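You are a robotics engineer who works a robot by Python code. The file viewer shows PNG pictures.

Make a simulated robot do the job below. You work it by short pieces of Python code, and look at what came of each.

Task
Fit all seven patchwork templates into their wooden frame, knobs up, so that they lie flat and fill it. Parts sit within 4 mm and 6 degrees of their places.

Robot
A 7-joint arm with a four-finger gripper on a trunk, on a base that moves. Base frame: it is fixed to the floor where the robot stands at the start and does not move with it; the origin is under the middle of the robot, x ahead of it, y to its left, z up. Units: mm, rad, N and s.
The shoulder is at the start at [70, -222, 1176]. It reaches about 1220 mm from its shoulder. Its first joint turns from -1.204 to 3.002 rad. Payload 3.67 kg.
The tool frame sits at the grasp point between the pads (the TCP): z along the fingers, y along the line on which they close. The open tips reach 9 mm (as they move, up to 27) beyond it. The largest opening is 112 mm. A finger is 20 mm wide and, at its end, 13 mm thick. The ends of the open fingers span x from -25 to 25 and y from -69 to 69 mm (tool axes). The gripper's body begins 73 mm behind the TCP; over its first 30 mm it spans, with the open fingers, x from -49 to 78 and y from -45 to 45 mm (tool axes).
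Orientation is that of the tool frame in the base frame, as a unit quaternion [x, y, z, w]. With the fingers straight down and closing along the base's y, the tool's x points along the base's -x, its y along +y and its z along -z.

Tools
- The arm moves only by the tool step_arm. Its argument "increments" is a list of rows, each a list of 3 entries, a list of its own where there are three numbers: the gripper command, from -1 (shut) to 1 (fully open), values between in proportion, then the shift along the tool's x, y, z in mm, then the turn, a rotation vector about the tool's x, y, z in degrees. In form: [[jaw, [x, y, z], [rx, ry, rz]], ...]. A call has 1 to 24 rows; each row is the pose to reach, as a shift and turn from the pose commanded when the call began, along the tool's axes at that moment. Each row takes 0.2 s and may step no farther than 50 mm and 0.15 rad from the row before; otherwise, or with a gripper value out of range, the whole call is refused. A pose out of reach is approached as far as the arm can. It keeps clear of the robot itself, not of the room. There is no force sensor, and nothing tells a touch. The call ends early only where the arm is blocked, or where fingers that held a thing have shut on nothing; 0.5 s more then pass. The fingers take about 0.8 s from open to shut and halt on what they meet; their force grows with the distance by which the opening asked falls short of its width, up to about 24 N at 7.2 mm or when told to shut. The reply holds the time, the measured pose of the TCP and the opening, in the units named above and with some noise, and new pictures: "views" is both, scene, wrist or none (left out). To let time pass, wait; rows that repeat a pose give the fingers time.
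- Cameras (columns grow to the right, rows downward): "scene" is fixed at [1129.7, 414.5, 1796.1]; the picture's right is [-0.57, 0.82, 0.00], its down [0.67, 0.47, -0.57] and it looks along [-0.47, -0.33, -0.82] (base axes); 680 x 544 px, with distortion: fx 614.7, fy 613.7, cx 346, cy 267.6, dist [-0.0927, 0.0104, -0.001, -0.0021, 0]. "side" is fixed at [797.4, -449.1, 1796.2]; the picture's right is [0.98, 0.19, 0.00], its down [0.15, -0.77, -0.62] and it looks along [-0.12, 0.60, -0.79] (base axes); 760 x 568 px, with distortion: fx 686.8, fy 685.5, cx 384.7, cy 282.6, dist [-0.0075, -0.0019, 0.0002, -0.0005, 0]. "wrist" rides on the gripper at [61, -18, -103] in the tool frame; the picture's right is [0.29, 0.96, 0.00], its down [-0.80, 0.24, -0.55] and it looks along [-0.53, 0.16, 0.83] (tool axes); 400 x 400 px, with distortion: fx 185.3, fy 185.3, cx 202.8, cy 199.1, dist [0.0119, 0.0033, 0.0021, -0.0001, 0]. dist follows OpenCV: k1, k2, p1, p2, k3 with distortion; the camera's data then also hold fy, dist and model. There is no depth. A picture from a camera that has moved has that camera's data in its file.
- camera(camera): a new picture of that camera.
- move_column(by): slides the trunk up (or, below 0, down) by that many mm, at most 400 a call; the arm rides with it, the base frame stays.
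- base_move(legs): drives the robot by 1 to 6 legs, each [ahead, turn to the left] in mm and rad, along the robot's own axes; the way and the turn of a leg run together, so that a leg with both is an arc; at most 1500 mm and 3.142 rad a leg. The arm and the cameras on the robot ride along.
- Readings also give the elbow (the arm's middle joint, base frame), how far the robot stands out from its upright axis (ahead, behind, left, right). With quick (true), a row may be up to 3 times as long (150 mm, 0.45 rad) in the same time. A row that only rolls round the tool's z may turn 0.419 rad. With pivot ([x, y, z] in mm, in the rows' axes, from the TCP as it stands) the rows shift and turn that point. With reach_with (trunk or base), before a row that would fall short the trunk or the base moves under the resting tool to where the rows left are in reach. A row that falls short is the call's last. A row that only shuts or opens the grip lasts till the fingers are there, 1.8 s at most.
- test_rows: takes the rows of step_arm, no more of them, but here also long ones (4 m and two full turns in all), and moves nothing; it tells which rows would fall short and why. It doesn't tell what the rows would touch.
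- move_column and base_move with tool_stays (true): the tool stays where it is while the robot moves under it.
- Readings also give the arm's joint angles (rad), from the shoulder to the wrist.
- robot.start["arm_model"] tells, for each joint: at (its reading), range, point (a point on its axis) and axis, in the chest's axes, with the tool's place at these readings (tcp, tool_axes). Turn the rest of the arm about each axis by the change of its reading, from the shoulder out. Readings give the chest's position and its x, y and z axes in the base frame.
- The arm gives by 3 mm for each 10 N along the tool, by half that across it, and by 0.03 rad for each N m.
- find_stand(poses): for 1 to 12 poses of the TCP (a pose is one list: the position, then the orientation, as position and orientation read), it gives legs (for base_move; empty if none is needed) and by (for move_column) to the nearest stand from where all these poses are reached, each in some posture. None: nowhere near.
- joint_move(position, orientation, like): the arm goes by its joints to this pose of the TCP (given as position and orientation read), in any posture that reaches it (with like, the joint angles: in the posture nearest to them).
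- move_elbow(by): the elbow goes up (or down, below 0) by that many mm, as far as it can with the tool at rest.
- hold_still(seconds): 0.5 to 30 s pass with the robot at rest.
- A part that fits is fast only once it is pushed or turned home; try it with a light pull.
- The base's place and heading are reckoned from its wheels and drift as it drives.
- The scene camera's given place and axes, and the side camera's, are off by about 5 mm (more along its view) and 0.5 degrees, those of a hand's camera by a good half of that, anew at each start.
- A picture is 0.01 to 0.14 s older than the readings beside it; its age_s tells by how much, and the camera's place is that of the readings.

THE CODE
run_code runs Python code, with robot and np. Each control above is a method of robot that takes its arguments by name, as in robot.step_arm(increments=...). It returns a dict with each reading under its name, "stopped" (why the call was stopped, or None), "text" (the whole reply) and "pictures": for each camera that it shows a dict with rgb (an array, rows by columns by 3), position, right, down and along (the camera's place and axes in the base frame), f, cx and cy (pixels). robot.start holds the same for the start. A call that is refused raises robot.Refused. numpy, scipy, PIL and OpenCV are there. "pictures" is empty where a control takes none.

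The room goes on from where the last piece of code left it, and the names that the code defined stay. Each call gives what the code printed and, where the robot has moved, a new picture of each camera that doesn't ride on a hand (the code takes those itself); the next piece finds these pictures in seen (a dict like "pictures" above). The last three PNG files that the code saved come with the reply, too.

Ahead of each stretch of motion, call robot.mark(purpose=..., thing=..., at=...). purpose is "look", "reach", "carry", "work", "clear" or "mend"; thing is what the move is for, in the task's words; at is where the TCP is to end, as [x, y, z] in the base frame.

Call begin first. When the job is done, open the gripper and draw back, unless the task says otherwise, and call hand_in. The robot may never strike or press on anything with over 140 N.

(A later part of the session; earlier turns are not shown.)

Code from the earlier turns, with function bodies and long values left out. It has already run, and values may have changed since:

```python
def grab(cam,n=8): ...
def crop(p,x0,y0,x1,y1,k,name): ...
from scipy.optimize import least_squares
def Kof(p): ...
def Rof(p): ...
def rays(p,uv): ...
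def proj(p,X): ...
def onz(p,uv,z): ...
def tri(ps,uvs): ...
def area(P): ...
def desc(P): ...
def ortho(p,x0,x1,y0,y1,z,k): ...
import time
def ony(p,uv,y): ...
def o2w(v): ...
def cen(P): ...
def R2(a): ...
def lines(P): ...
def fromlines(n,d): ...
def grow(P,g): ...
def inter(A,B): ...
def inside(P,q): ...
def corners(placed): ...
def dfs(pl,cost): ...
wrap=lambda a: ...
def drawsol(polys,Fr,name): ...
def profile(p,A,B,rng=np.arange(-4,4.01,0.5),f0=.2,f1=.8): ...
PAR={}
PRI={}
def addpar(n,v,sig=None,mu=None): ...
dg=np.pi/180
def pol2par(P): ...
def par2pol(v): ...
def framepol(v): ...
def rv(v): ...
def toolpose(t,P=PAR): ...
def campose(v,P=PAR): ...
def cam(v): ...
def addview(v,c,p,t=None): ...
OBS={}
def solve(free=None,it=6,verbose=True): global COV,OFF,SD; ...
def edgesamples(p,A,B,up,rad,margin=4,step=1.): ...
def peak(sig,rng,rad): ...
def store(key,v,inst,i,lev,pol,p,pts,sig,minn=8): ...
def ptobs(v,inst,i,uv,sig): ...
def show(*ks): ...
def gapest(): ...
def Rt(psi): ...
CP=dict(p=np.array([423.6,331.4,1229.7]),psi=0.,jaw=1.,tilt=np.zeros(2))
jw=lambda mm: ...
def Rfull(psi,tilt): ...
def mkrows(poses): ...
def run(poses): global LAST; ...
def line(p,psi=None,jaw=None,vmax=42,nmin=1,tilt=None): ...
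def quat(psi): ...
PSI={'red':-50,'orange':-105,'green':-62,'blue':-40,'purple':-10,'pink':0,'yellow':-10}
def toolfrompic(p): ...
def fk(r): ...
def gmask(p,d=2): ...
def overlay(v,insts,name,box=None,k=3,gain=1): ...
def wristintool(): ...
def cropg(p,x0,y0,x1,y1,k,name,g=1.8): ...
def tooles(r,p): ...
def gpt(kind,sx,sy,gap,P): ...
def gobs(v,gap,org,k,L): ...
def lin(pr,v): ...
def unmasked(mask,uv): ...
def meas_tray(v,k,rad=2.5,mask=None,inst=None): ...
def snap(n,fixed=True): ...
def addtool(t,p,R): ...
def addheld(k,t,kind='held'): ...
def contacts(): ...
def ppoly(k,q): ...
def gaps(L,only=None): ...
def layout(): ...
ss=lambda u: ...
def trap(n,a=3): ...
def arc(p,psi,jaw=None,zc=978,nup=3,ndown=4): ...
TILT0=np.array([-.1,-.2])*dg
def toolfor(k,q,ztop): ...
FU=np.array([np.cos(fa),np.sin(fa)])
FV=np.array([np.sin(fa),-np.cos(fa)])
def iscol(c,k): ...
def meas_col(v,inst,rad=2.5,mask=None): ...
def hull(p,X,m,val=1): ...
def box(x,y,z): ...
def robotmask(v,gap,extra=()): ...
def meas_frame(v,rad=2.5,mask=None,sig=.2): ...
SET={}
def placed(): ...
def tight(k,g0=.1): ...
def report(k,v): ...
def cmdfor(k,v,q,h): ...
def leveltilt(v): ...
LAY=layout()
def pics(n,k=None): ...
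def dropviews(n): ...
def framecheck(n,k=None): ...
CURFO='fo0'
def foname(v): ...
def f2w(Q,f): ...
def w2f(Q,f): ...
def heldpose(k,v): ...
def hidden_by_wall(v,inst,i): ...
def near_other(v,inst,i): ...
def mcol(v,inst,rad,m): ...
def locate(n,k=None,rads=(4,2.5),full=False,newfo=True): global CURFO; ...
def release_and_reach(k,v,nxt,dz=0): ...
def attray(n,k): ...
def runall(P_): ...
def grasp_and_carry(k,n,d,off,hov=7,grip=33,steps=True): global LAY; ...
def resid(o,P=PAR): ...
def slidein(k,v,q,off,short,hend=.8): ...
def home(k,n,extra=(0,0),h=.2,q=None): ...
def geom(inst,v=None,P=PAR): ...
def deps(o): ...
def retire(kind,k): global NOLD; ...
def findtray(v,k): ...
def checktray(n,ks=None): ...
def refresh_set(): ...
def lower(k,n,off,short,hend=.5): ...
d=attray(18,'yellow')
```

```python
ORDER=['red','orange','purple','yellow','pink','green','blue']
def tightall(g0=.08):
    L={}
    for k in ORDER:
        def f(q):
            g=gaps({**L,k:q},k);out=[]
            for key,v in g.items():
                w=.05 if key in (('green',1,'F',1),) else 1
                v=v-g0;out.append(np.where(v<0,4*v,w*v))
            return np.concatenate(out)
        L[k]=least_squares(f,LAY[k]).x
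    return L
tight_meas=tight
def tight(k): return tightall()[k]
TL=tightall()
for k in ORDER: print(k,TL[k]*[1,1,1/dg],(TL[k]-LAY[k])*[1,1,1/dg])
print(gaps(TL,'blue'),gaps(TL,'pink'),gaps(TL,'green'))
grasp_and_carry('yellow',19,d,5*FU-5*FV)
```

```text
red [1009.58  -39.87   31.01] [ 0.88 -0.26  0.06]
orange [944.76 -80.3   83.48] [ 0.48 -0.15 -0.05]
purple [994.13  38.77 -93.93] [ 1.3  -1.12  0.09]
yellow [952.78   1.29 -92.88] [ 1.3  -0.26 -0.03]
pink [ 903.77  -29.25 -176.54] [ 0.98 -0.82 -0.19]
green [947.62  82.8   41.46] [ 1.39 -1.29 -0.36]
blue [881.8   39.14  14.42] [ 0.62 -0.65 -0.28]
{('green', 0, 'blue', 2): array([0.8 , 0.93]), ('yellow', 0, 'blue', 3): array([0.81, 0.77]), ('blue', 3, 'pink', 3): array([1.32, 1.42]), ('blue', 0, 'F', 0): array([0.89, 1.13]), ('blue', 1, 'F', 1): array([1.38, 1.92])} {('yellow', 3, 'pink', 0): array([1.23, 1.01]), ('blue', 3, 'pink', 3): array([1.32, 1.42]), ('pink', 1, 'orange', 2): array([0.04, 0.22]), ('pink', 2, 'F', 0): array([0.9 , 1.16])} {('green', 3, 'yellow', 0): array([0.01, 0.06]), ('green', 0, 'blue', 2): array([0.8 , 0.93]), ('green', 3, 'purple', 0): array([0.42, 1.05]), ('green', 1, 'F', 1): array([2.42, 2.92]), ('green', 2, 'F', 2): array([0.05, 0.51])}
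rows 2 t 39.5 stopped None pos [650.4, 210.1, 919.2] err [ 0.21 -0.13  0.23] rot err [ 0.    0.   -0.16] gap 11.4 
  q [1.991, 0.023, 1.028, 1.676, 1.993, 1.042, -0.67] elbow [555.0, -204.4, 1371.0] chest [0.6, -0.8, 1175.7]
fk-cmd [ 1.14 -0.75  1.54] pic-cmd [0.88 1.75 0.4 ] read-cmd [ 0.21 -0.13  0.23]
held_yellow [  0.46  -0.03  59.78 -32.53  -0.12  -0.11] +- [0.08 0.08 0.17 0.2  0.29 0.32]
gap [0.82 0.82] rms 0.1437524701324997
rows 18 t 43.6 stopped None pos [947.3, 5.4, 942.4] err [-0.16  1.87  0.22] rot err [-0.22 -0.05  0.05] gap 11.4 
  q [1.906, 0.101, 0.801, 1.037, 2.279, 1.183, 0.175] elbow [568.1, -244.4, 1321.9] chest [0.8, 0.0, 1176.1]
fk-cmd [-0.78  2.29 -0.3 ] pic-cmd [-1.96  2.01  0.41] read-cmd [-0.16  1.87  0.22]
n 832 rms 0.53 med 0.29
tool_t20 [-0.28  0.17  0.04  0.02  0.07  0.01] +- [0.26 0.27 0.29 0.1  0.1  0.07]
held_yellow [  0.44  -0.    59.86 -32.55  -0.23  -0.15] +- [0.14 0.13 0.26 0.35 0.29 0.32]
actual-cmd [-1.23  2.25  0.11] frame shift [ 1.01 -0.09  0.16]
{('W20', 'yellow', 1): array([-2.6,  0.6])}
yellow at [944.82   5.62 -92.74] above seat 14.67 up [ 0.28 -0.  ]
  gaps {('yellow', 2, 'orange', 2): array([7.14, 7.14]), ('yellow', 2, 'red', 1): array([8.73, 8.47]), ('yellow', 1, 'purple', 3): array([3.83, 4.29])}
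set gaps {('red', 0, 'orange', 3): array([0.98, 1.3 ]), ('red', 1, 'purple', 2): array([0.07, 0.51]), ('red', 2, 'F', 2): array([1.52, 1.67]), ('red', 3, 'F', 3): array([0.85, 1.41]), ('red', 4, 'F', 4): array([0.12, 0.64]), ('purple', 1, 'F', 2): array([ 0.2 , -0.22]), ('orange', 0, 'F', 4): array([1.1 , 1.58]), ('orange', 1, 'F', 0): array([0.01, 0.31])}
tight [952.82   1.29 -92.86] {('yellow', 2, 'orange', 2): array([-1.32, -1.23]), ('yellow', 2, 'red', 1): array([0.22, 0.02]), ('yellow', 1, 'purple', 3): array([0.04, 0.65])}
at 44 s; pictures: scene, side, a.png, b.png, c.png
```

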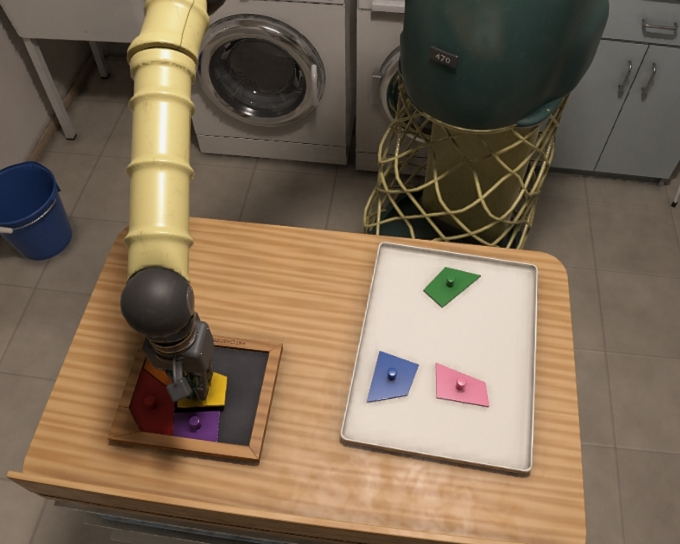

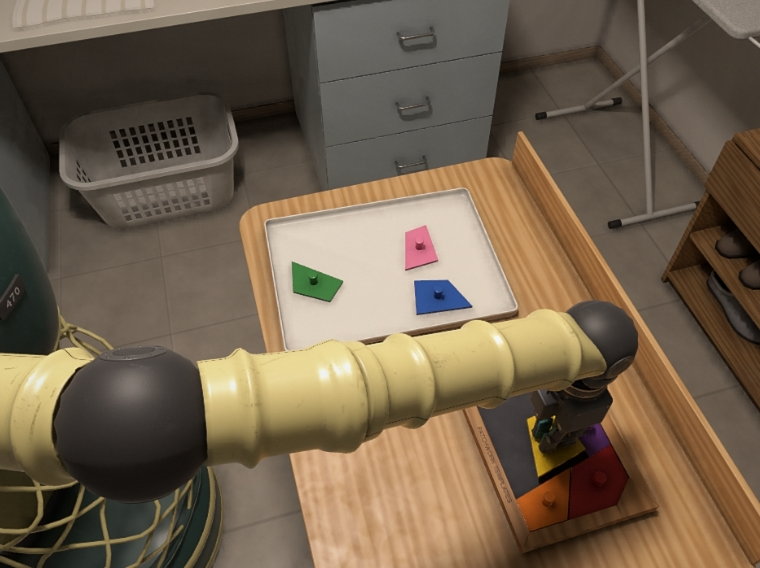

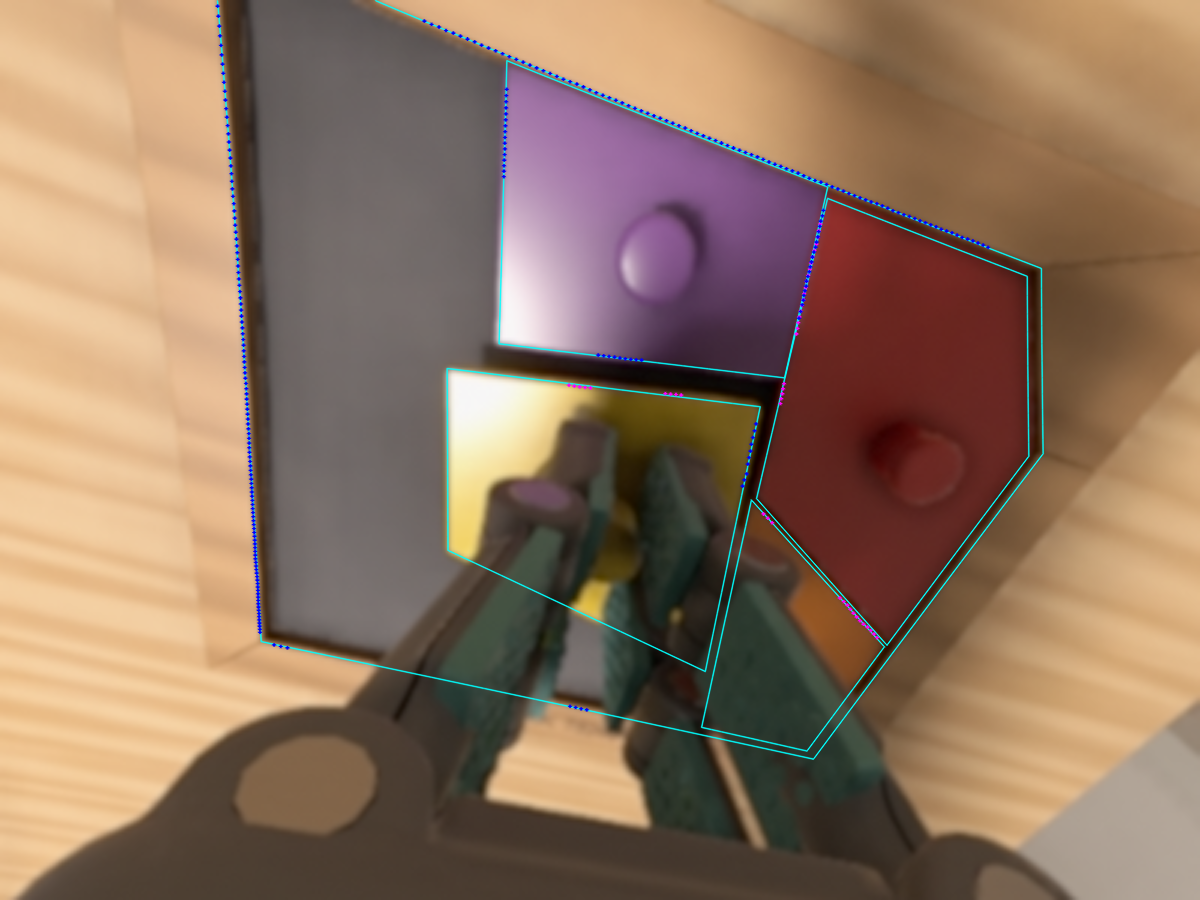

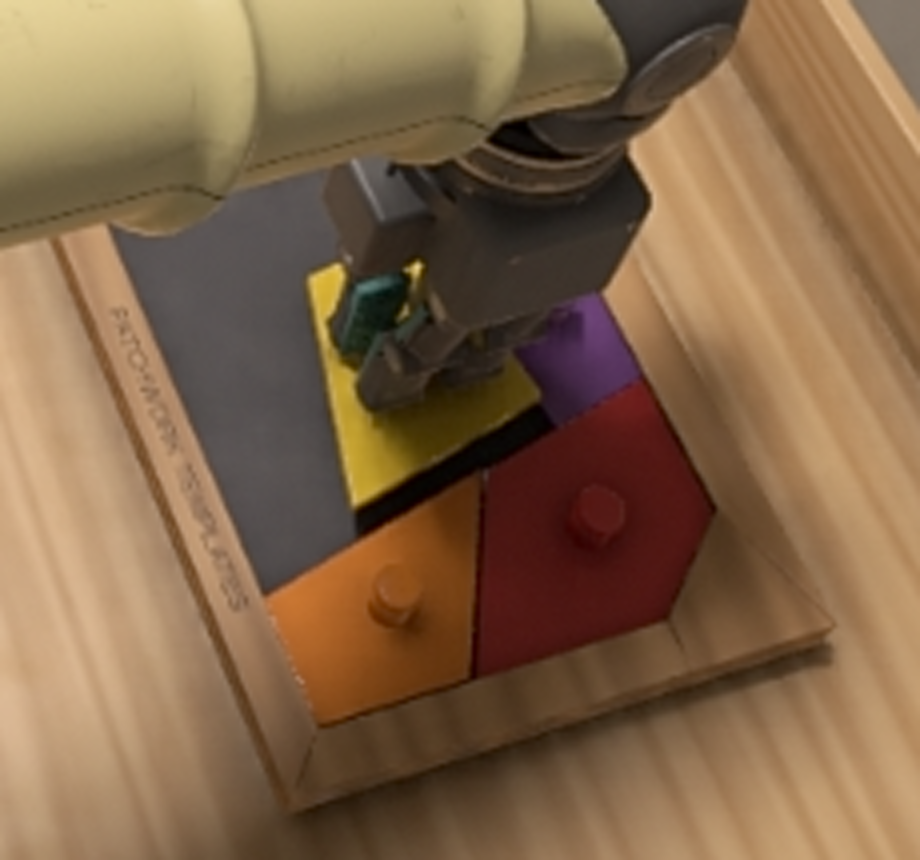

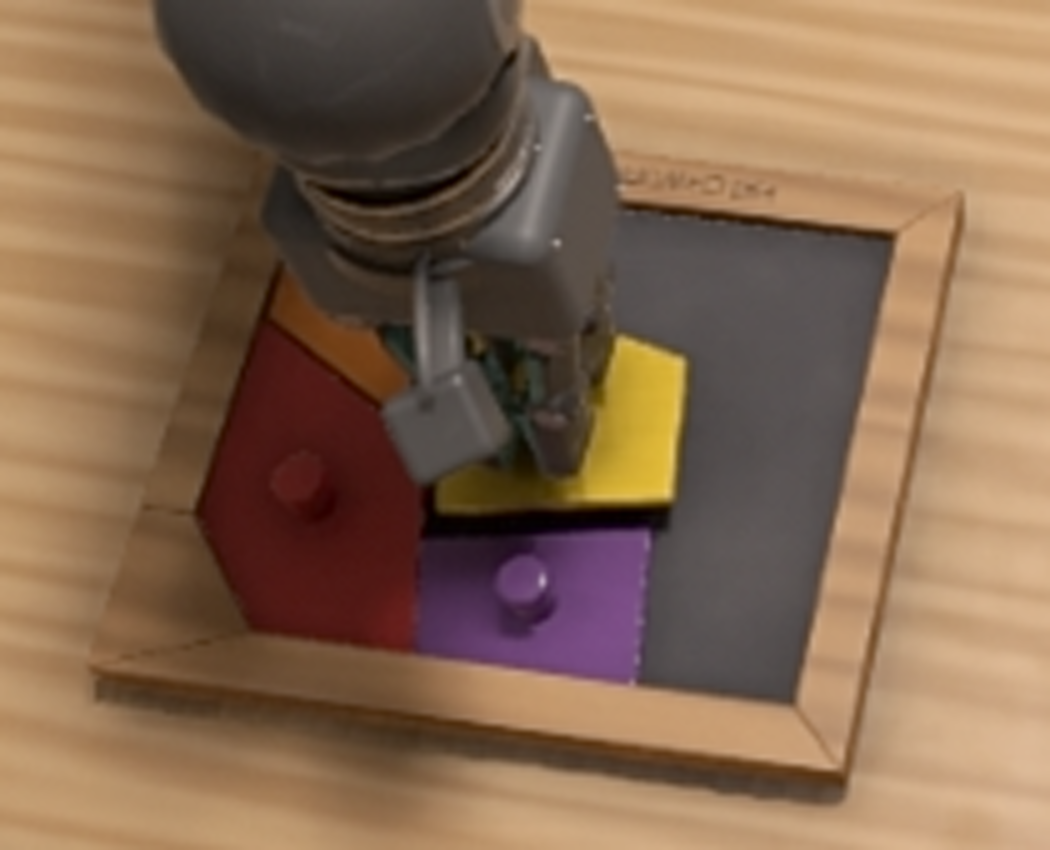

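```python
refresh_set()
lower('yellow',20,6*FU-5*FV,.2*FU-.2*FV,hend=.2)
```

```text
rows 6 t 45.1 stopped None pos [954.9, 1.2, 927.4] err [-0.29  1.91 -0.31] rot err [-0.11 -0.03  0.28] gap 11.4 
  q [1.876, 0.098, 0.803, 1.0, 2.274, 1.183, 0.155] elbow [573.4, -246.6, 1309.9] chest [0.5, 0.1, 1176.1]
fk-cmd [ 0.15  1.54 -0.48] pic-cmd [ 0.26  1.86 -0.3 ] read-cmd [-0.29  1.91 -0.31]
tool_t21 [-0.53  0.35  0.44 -0.05  0.06 -0.  ] +- [0.13 0.18 0.19 0.1  0.09 0.08]
held_yellow [  0.44   0.    59.87 -32.48  -0.23  -0.18] +- [0.06 0.07 0.14 0.16 0.26 0.3 ]
actual-cmd [-0.48  2.1   0.06] frame shift [ 1.02 -0.11  0.15]
{('D21', 'F', 0): array([ 2.4, -0.5])}
yellow at [953.24   1.24 -92.66] above seat 0.22 up [ 0.37 -0.04]
  gaps {('yellow', 2, 'orange', 2): array([-0.41, -0.56]), ('yellow', 2, 'red', 1): array([0.19, 0.  ]), ('yellow', 1, 'purple', 3): array([-0.15,  0.61])}
set {('red', 0, 'orange', 3): array([0.6 , 0.52]), ('red', 1, 'purple', 2): array([-0.01,  0.49]), ('red', 2, 'F', 2): array([1.28, 1.23]), ('red', 3, 'F', 3): array([0.58, 0.97]), ('red', 4, 'F', 4): array([0.02, 0.28]), ('purple', 1, 'F', 2): array([ 0.21, -0.59]), ('orange', 0, 'F', 4): array([0.07, 0.64]), ('orange', 1, 'F', 0): array([0.62, 1.  ])}
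at 45 s; pictures: scene, side, a.png, b.png, c.png
```

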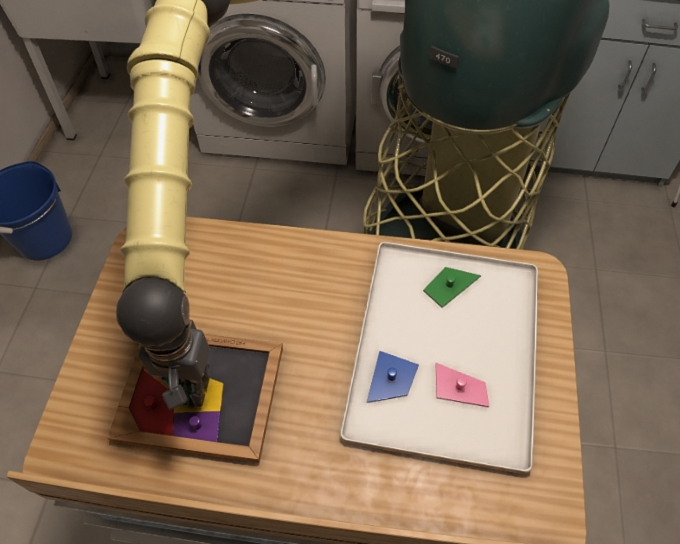

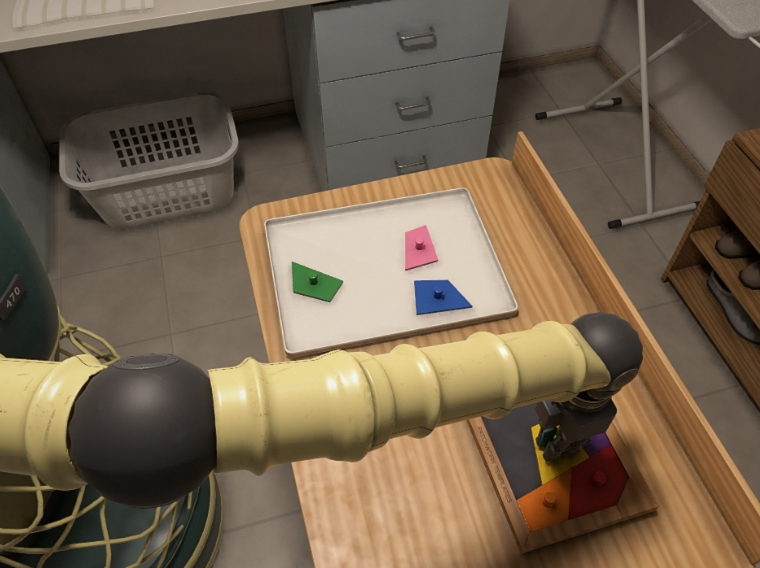

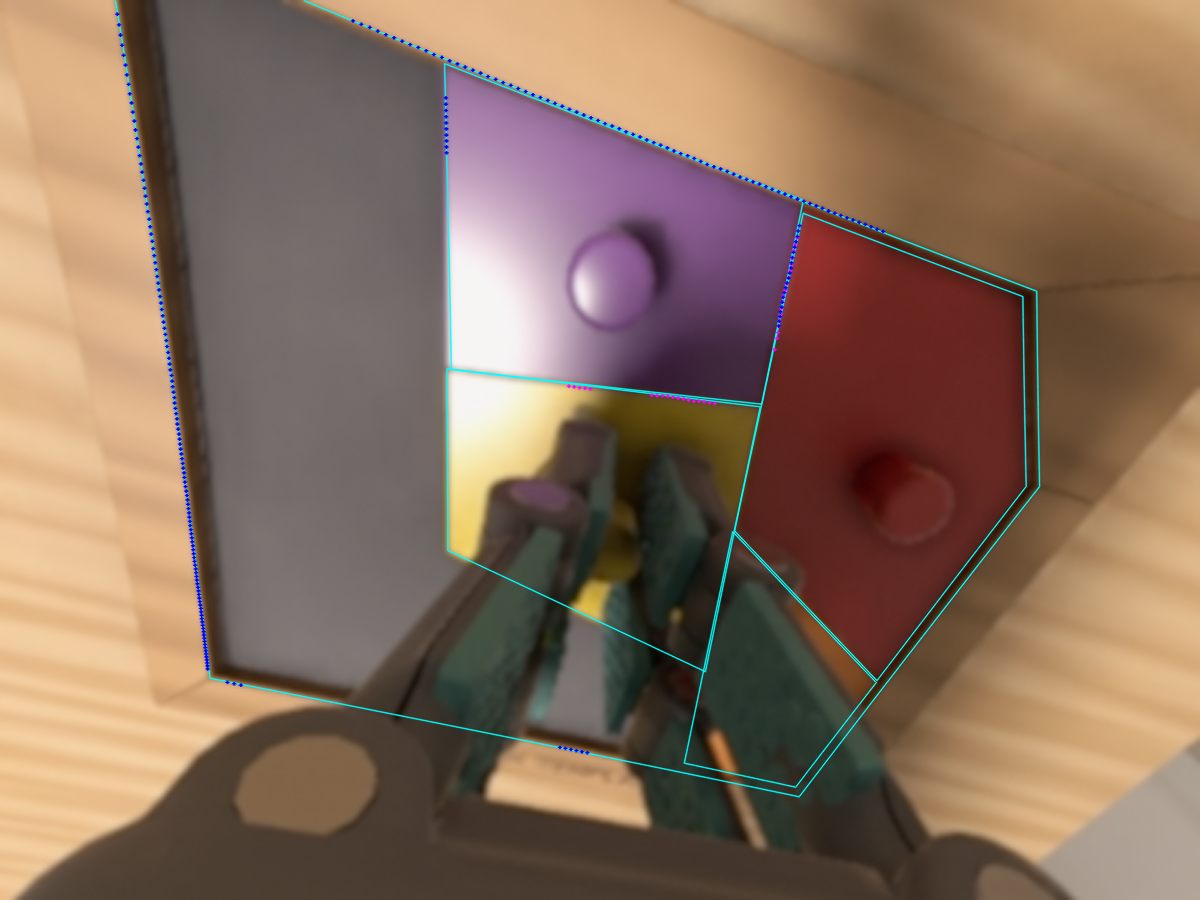

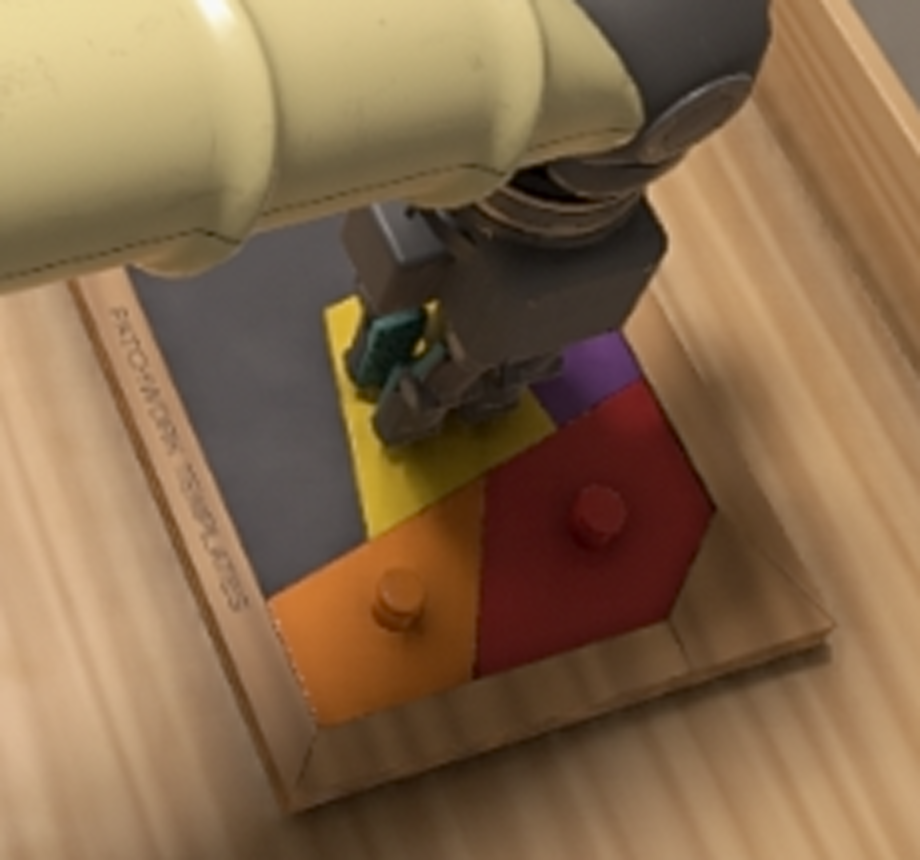

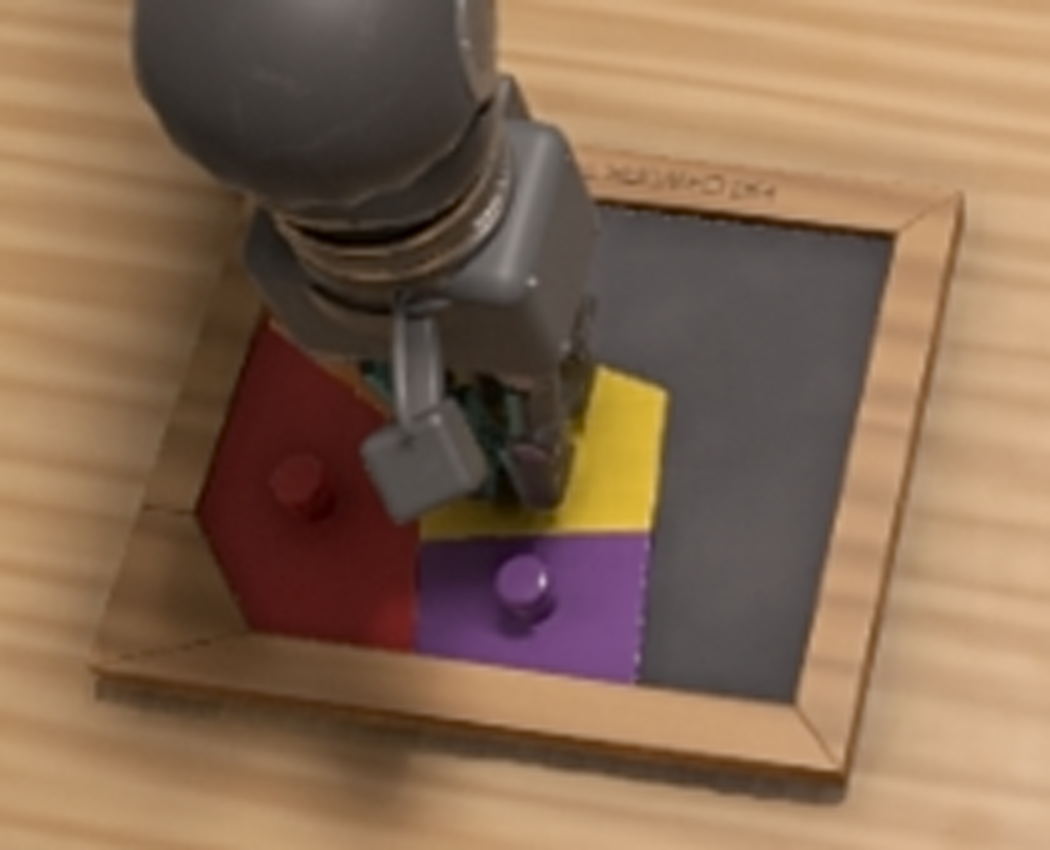

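```python
checktray(21)
PSI['pink']=-200;POFF=np.array([.5,.2,.5])
tgt=np.r_[PAR['tray_pink'][:2],920]
print(robot.test_rows(increments=mkrows(arc(tgt,-200,jw(30),zc=975,ndown=5)))['text'])
release_and_reach('yellow','W21','pink');time.sleep(.5)
refresh_set()
snap(22);d=attray(22,'pink');print(LAST['text'])
```

```text
tray green [ 0.22 -0.55 -0.17] 0.29
tray blue [ 0.46 -0.8  -0.4 ] 0.4
tray pink [ 0.18  0.2  -0.23] 0.25
every row is in reach
rows 1 t 45.8 stopped None pos [955.7, 0.8, 926.8] err [ 0.51  1.51 -0.91] rot err [ 0.3  -0.28  0.03] gap 25.8 
  q [1.878, 0.103, 0.803, 1.007, 2.271, 1.173, 0.157] elbow [573.4, -247.4, 1310.5] chest [0.8, 0.1, 1176.1]
rows 17 t 49.5 stopped None pos [704.6, 338.4, 920.5] err [-1.1   0.41  0.83] rot err [ 0.    0.   -0.15] gap 30.1 
  q [1.984, -0.264, 0.944, 1.276, 2.248, 1.07, 1.58] elbow [534.8, -56.2, 1357.1] chest [0.8, 0.1, 1176.0]
fk-cmd [-0.21  0.45  2.11] pic-cmd [-1.16  1.41  2.41] read-cmd [-1.1   0.41  0.83]
code12:23: RuntimeWarning: invalid value encountered in cast
  def unmasked(mask,uv): return ~mask[np.clip(uv[:,1].round().astype(int),0,mask.shape[0]-1),np.clip(uv[:,0].round().astype(int),0,mask.shape[1]-1)]
n 876 rms 0.54 med 0.3
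tool_t22 [-0.06 -0.23  0.87  0.03  0.02  0.1 ] +- [0.35 0.36 0.48 0.11 0.11 0.09]
actual-cmd [-0.82  0.49  2.69] frame shift [ 0.98 -0.11  0.17]
{('S22', 'F', 4): array([-0.5,  1.9]), ('D22', 'F', 4): array([-0.9,  2.5])}
knob-tool [  1.39  -0.28 -35.28] in tool [ 1.34 -0.26 35.28]
set gaps {('yellow', 2, 'orange', 2): array([-0.32, -0.38]), ('yellow', 2, 'red', 1): array([-0.02, -0.14]), ('yellow', 1, 'purple', 3): array([-0.25,  0.48]), ('red', 0, 'orange', 3): array([0.44, 0.34]), ('red', 1, 'purple', 2): array([0.15, 0.63]), ('red', 2, 'F', 2): array([1.17, 1.14]), ('red', 3, 'F', 3): array([0.63, 0.98]), ('red', 4, 'F', 4): array([0.15, 0.41]), ('purple', 1, 'F', 2): array([ 0.27, -0.41]), ('orange', 0, 'F', 4): array([0.05, 0.57]), ('orange', 1, 'F', 0): array([0.81, 1.21])}
zf [898.56   0.     0.  ] +- [0.38 0.   0.  ]
dset [-3.63] +- [0.14]
set_red [1008.65  -40.49   30.7 ] +- [0.37 0.46 0.38]
set_orange [944.61 -80.42  83.39] +- [0.36 0.44 0.38]
set_purple [994.12  39.14 -93.39] +- [0.37 0.33 0.4 ]
set_yellow [953.3    1.13 -92.77] +- [0.26 0.29 0.33]
time: 49.5
position: [704.6, 338.4, 920.5]
orientation: [0.985, -0.175, 0.0, 0.0]
finger_gap: 30.1
joint angles: [1.984, -0.264, 0.944, 1.276, 2.248, 1.07, 1.58]
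elbow: [534.8, -56.2, 1357.1]
joints allow a turn about the tool's z of: [1.047, -4.712]
trunk travel left (down, up): [-624.0, 216.0]
robot x, y, heading: [0.2, 0.1, -0.003]
stands out: [793.0, 280.0, 402.0, 304.0]
chest position: [0.8, 0.1, 1176.0]
chest axes: [[1.0, 0.0001, -0.0003], [-0.0001, 1.0, 0.0], [0.0003, 0.0, 1.0]]
at 50 s; pictures: scene, side, a.png, b.png, c.png
```

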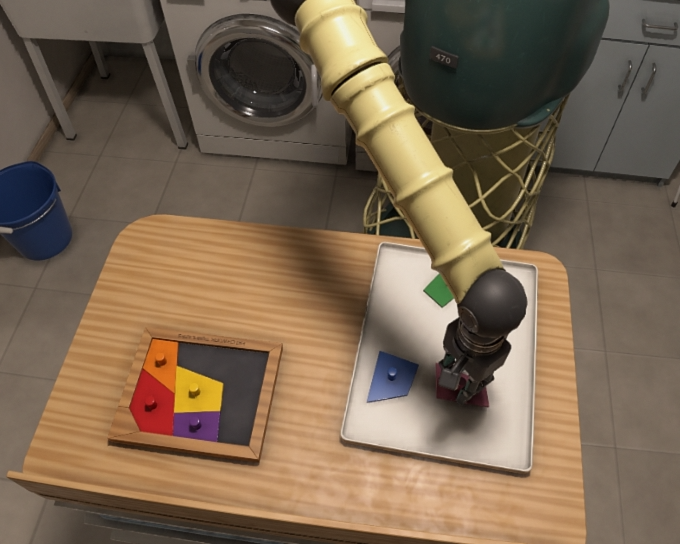

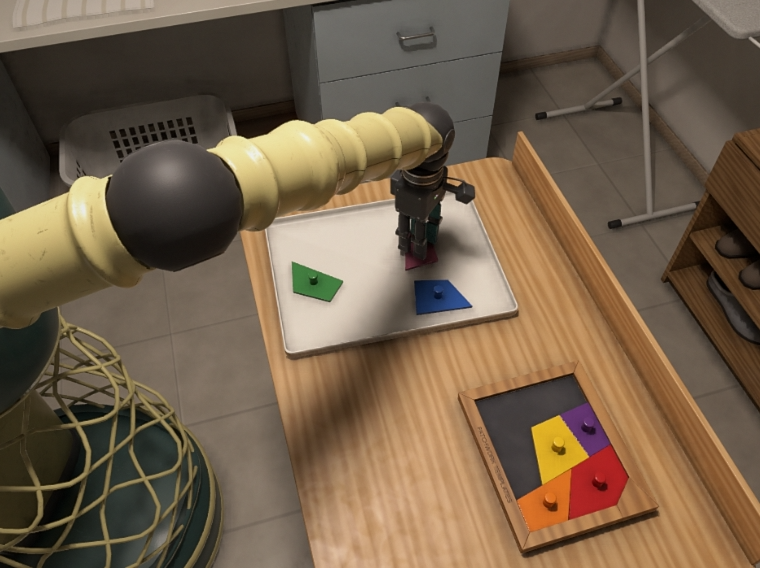

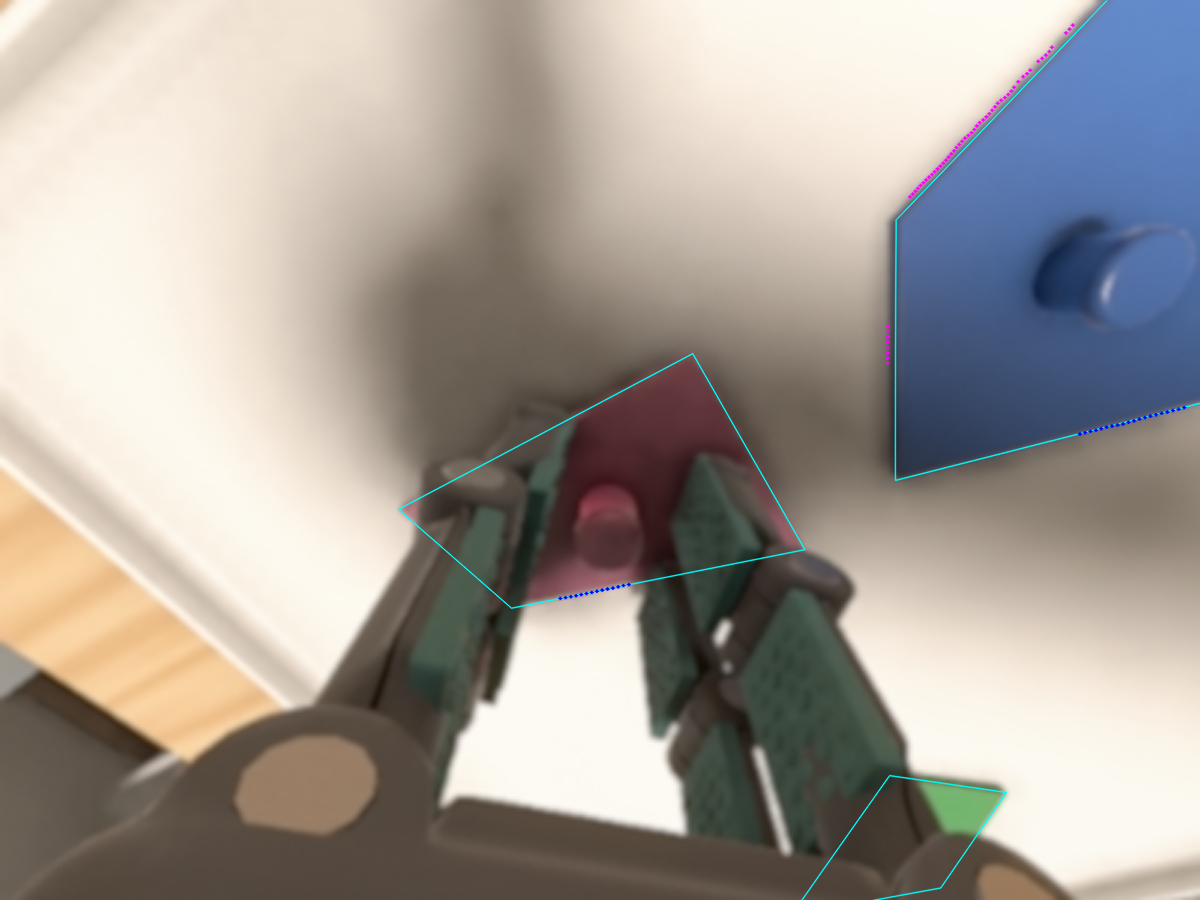

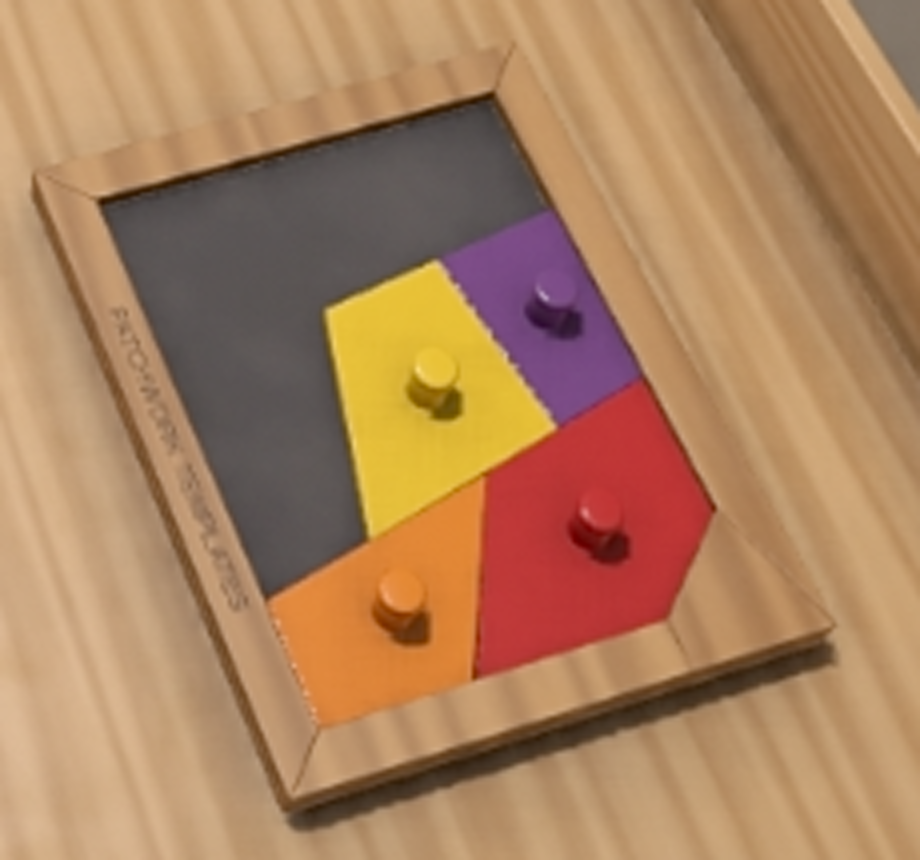

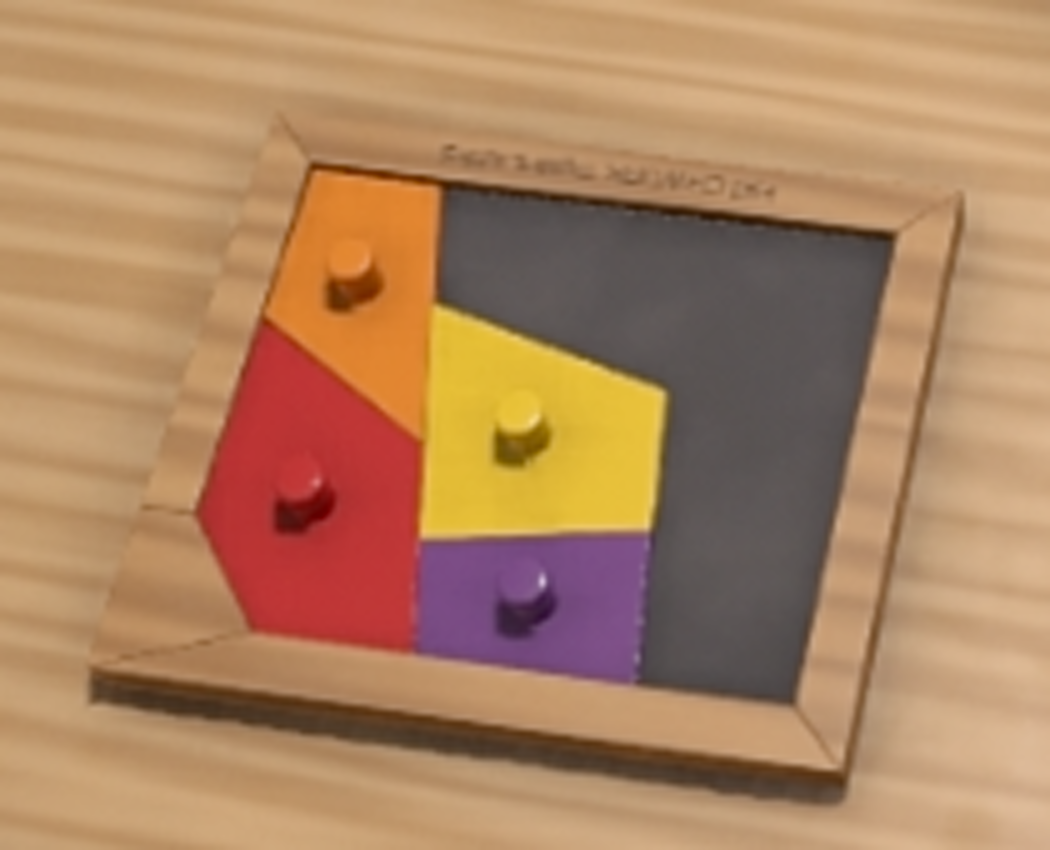

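```python
arc0=arc
def arc(p,psi,jaw=None,zc=978,nup=3,ndown=4):
    if abs(psi-CP['psi'])<160: return arc0(p,psi,jaw,zc,nup,ndown)
    p=np.array(p,float);p0=CP['p'];v=np.r_[0,.3,.85,np.ones(20),.6];r=np.cumsum(v)/v.sum();s_=np.r_[0,0,trap(19,4)[1:],1,1,1];out=[]
    assert np.diff(r).max()*abs(psi-CP['psi'])*dg<.1495
    for i in range(24):
        z=p0[2]+(zc-p0[2])*ss((i+1)/3.5)+(p[2]-zc)*ss((i+1-20)/4);x=s_[i]
        out.append((np.r_[p0[:2]+x*(p-p0)[:2],z],CP['psi']+r[i]*(psi-CP['psi']),CP['jaw'],CP['tilt']*(1-x)+x*TILT0))
    t=robot.test_rows(increments=mkrows(out))['text'];print(t);assert 'every row' in t
    return out
TILT0=np.array([0.,-.05])*dg
grasp_and_carry('pink',23,d,18*FU+2.2*FV,hov=19)
```

```text
rows 2 t 50.2 stopped None pos [705.7, 338.6, 918.1] err [-1.38  0.89  0.71] rot err [-0.13 -0.09 -0.15] gap 11.2 
  q [1.979, -0.265, 0.941, 1.271, 2.246, 1.068, 1.576] elbow [530.8, -58.4, 1349.7] chest [0.6, 0.2, 1176.0]
fk-cmd [0.43 0.52 1.55] pic-cmd [-0.51  2.    0.93] read-cmd [-1.38  0.89  0.71]
held_pink [   0.39   -0.13 -157.76  -31.63   -0.01    0.01] +- [0.24 0.2  0.34 0.67 0.4  0.4 ]
gap [0.83 0.83] rms 0.13192723706935236
would fall short: row 24 (row 24: joint 5, 7 at its end (1 is at the shoulder); short by 2.0 mm and 0.873 rad; another posture of the arm reaches the last pose; with reach_with the robot looks for a place from which the rows are in reach)
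Traceback (most recent call last):
  File "code37", line 12, in <module>
    grasp_and_carry('pink',23,d,18*FU+2.2*FV,hov=19)
    ~~~~~~~~~~~~~~~^^^^^^^^^^^^^^^^^^^^^^^^^^^^^^^^^
  File "code25", line 22, in grasp_and_carry
    runall(arc(tp,psi,zc=980));time.sleep(.5)
           ~~~^^^^^^^^^^^^^^^
  File "code37", line 9, in arc
    t=robot.test_rows(increments=mkrows(out))['text'];print(t);assert 'every row' in t
                                                                      ^^^^^^^^^^^^^^^^
AssertionError
at 50 s; pictures: scene, side
```

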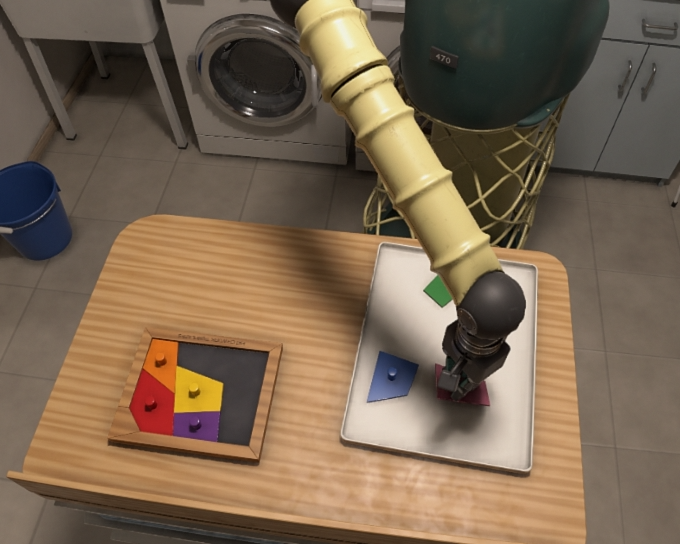

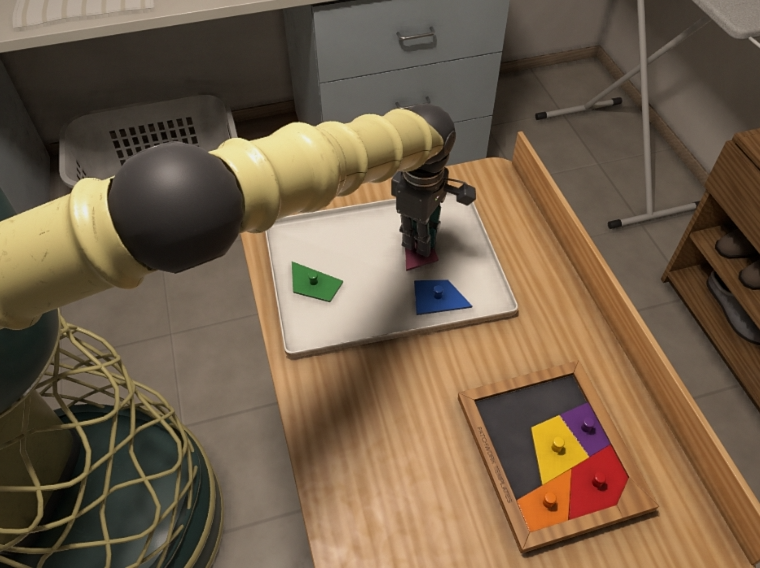

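```python
mkrows0=mkrows
def mkrows(poses):
    rows=mkrows0(poses);prev=np.zeros(3)
    for r in rows:
        v=np.array(r[2]);a=np.linalg.norm(v)
        if a>90 and v@prev<0: v=v*(a-360)/a;r[2]=[float(x) for x in v]
        prev=v
    return rows
k='pink';q=tight(k);f=PAR[CURFO];off=18*FU+2.2*FV
tp,psi=toolfor(k,np.r_[f2w(q[:2]+off,f),q[2]+f[2]],PAR['zf'][0]+4+19)
P_=arc(tp,psi,zc=980)
robot.mark(purpose='carry',thing=k+' patchwork template',at=[float(x) for x in toolfor(k,np.r_[f2w(q[:2],f),q[2]+f[2]],PAR['zf'][0]-4)[0]])
run(P_);time.sleep(.5)
snap(24);locate(24,k,full=True,newfo=False);pics(24,k)
```

```text
every row is in reach
rows 24 t 55.5 stopped None pos [899.1, -12.8, 955.4] err [ 0.84 -0.45  2.22] rot err [ 0.13  0.09 -0.04] gap 11.2 
  q [1.766, 0.318, 1.227, 1.248, 1.841, 1.367, -1.944] elbow [567.4, -350.0, 1261.3] chest [0.8, -0.1, 1176.3]
fk-cmd [ 1.3  -0.62  0.39] pic-cmd [-0.76 -0.    0.1 ] read-cmd [ 0.84 -0.45  2.22]
n 964 rms 0.54 med 0.3
tool_t24 [-0.96  0.8  -0.22 -0.    0.02  0.02] +- [0.24 0.25 0.31 0.09 0.1  0.08]
held_pink [   0.45   -0.06 -157.93  -31.82    0.      0.02] +- [0.15 0.15 0.22 0.49 0.38 0.39]
actual-cmd [-0.42  0.41  0.63] frame shift [ 0.99 -0.1   0.15]
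{}
pink at [ 897.21  -11.85 -176.75] above seat 26.96 up [ 0.06 -0.1 ]
  gaps {('yellow', 3, 'pink', 0): array([4.49, 3.69]), ('pink', 1, 'orange', 2): array([17.66, 17.86]), ('pink', 2, 'F', 0): array([2.86, 3.53])}
at 55 s; pictures: scene, side, a.png, b.png, c.png
```

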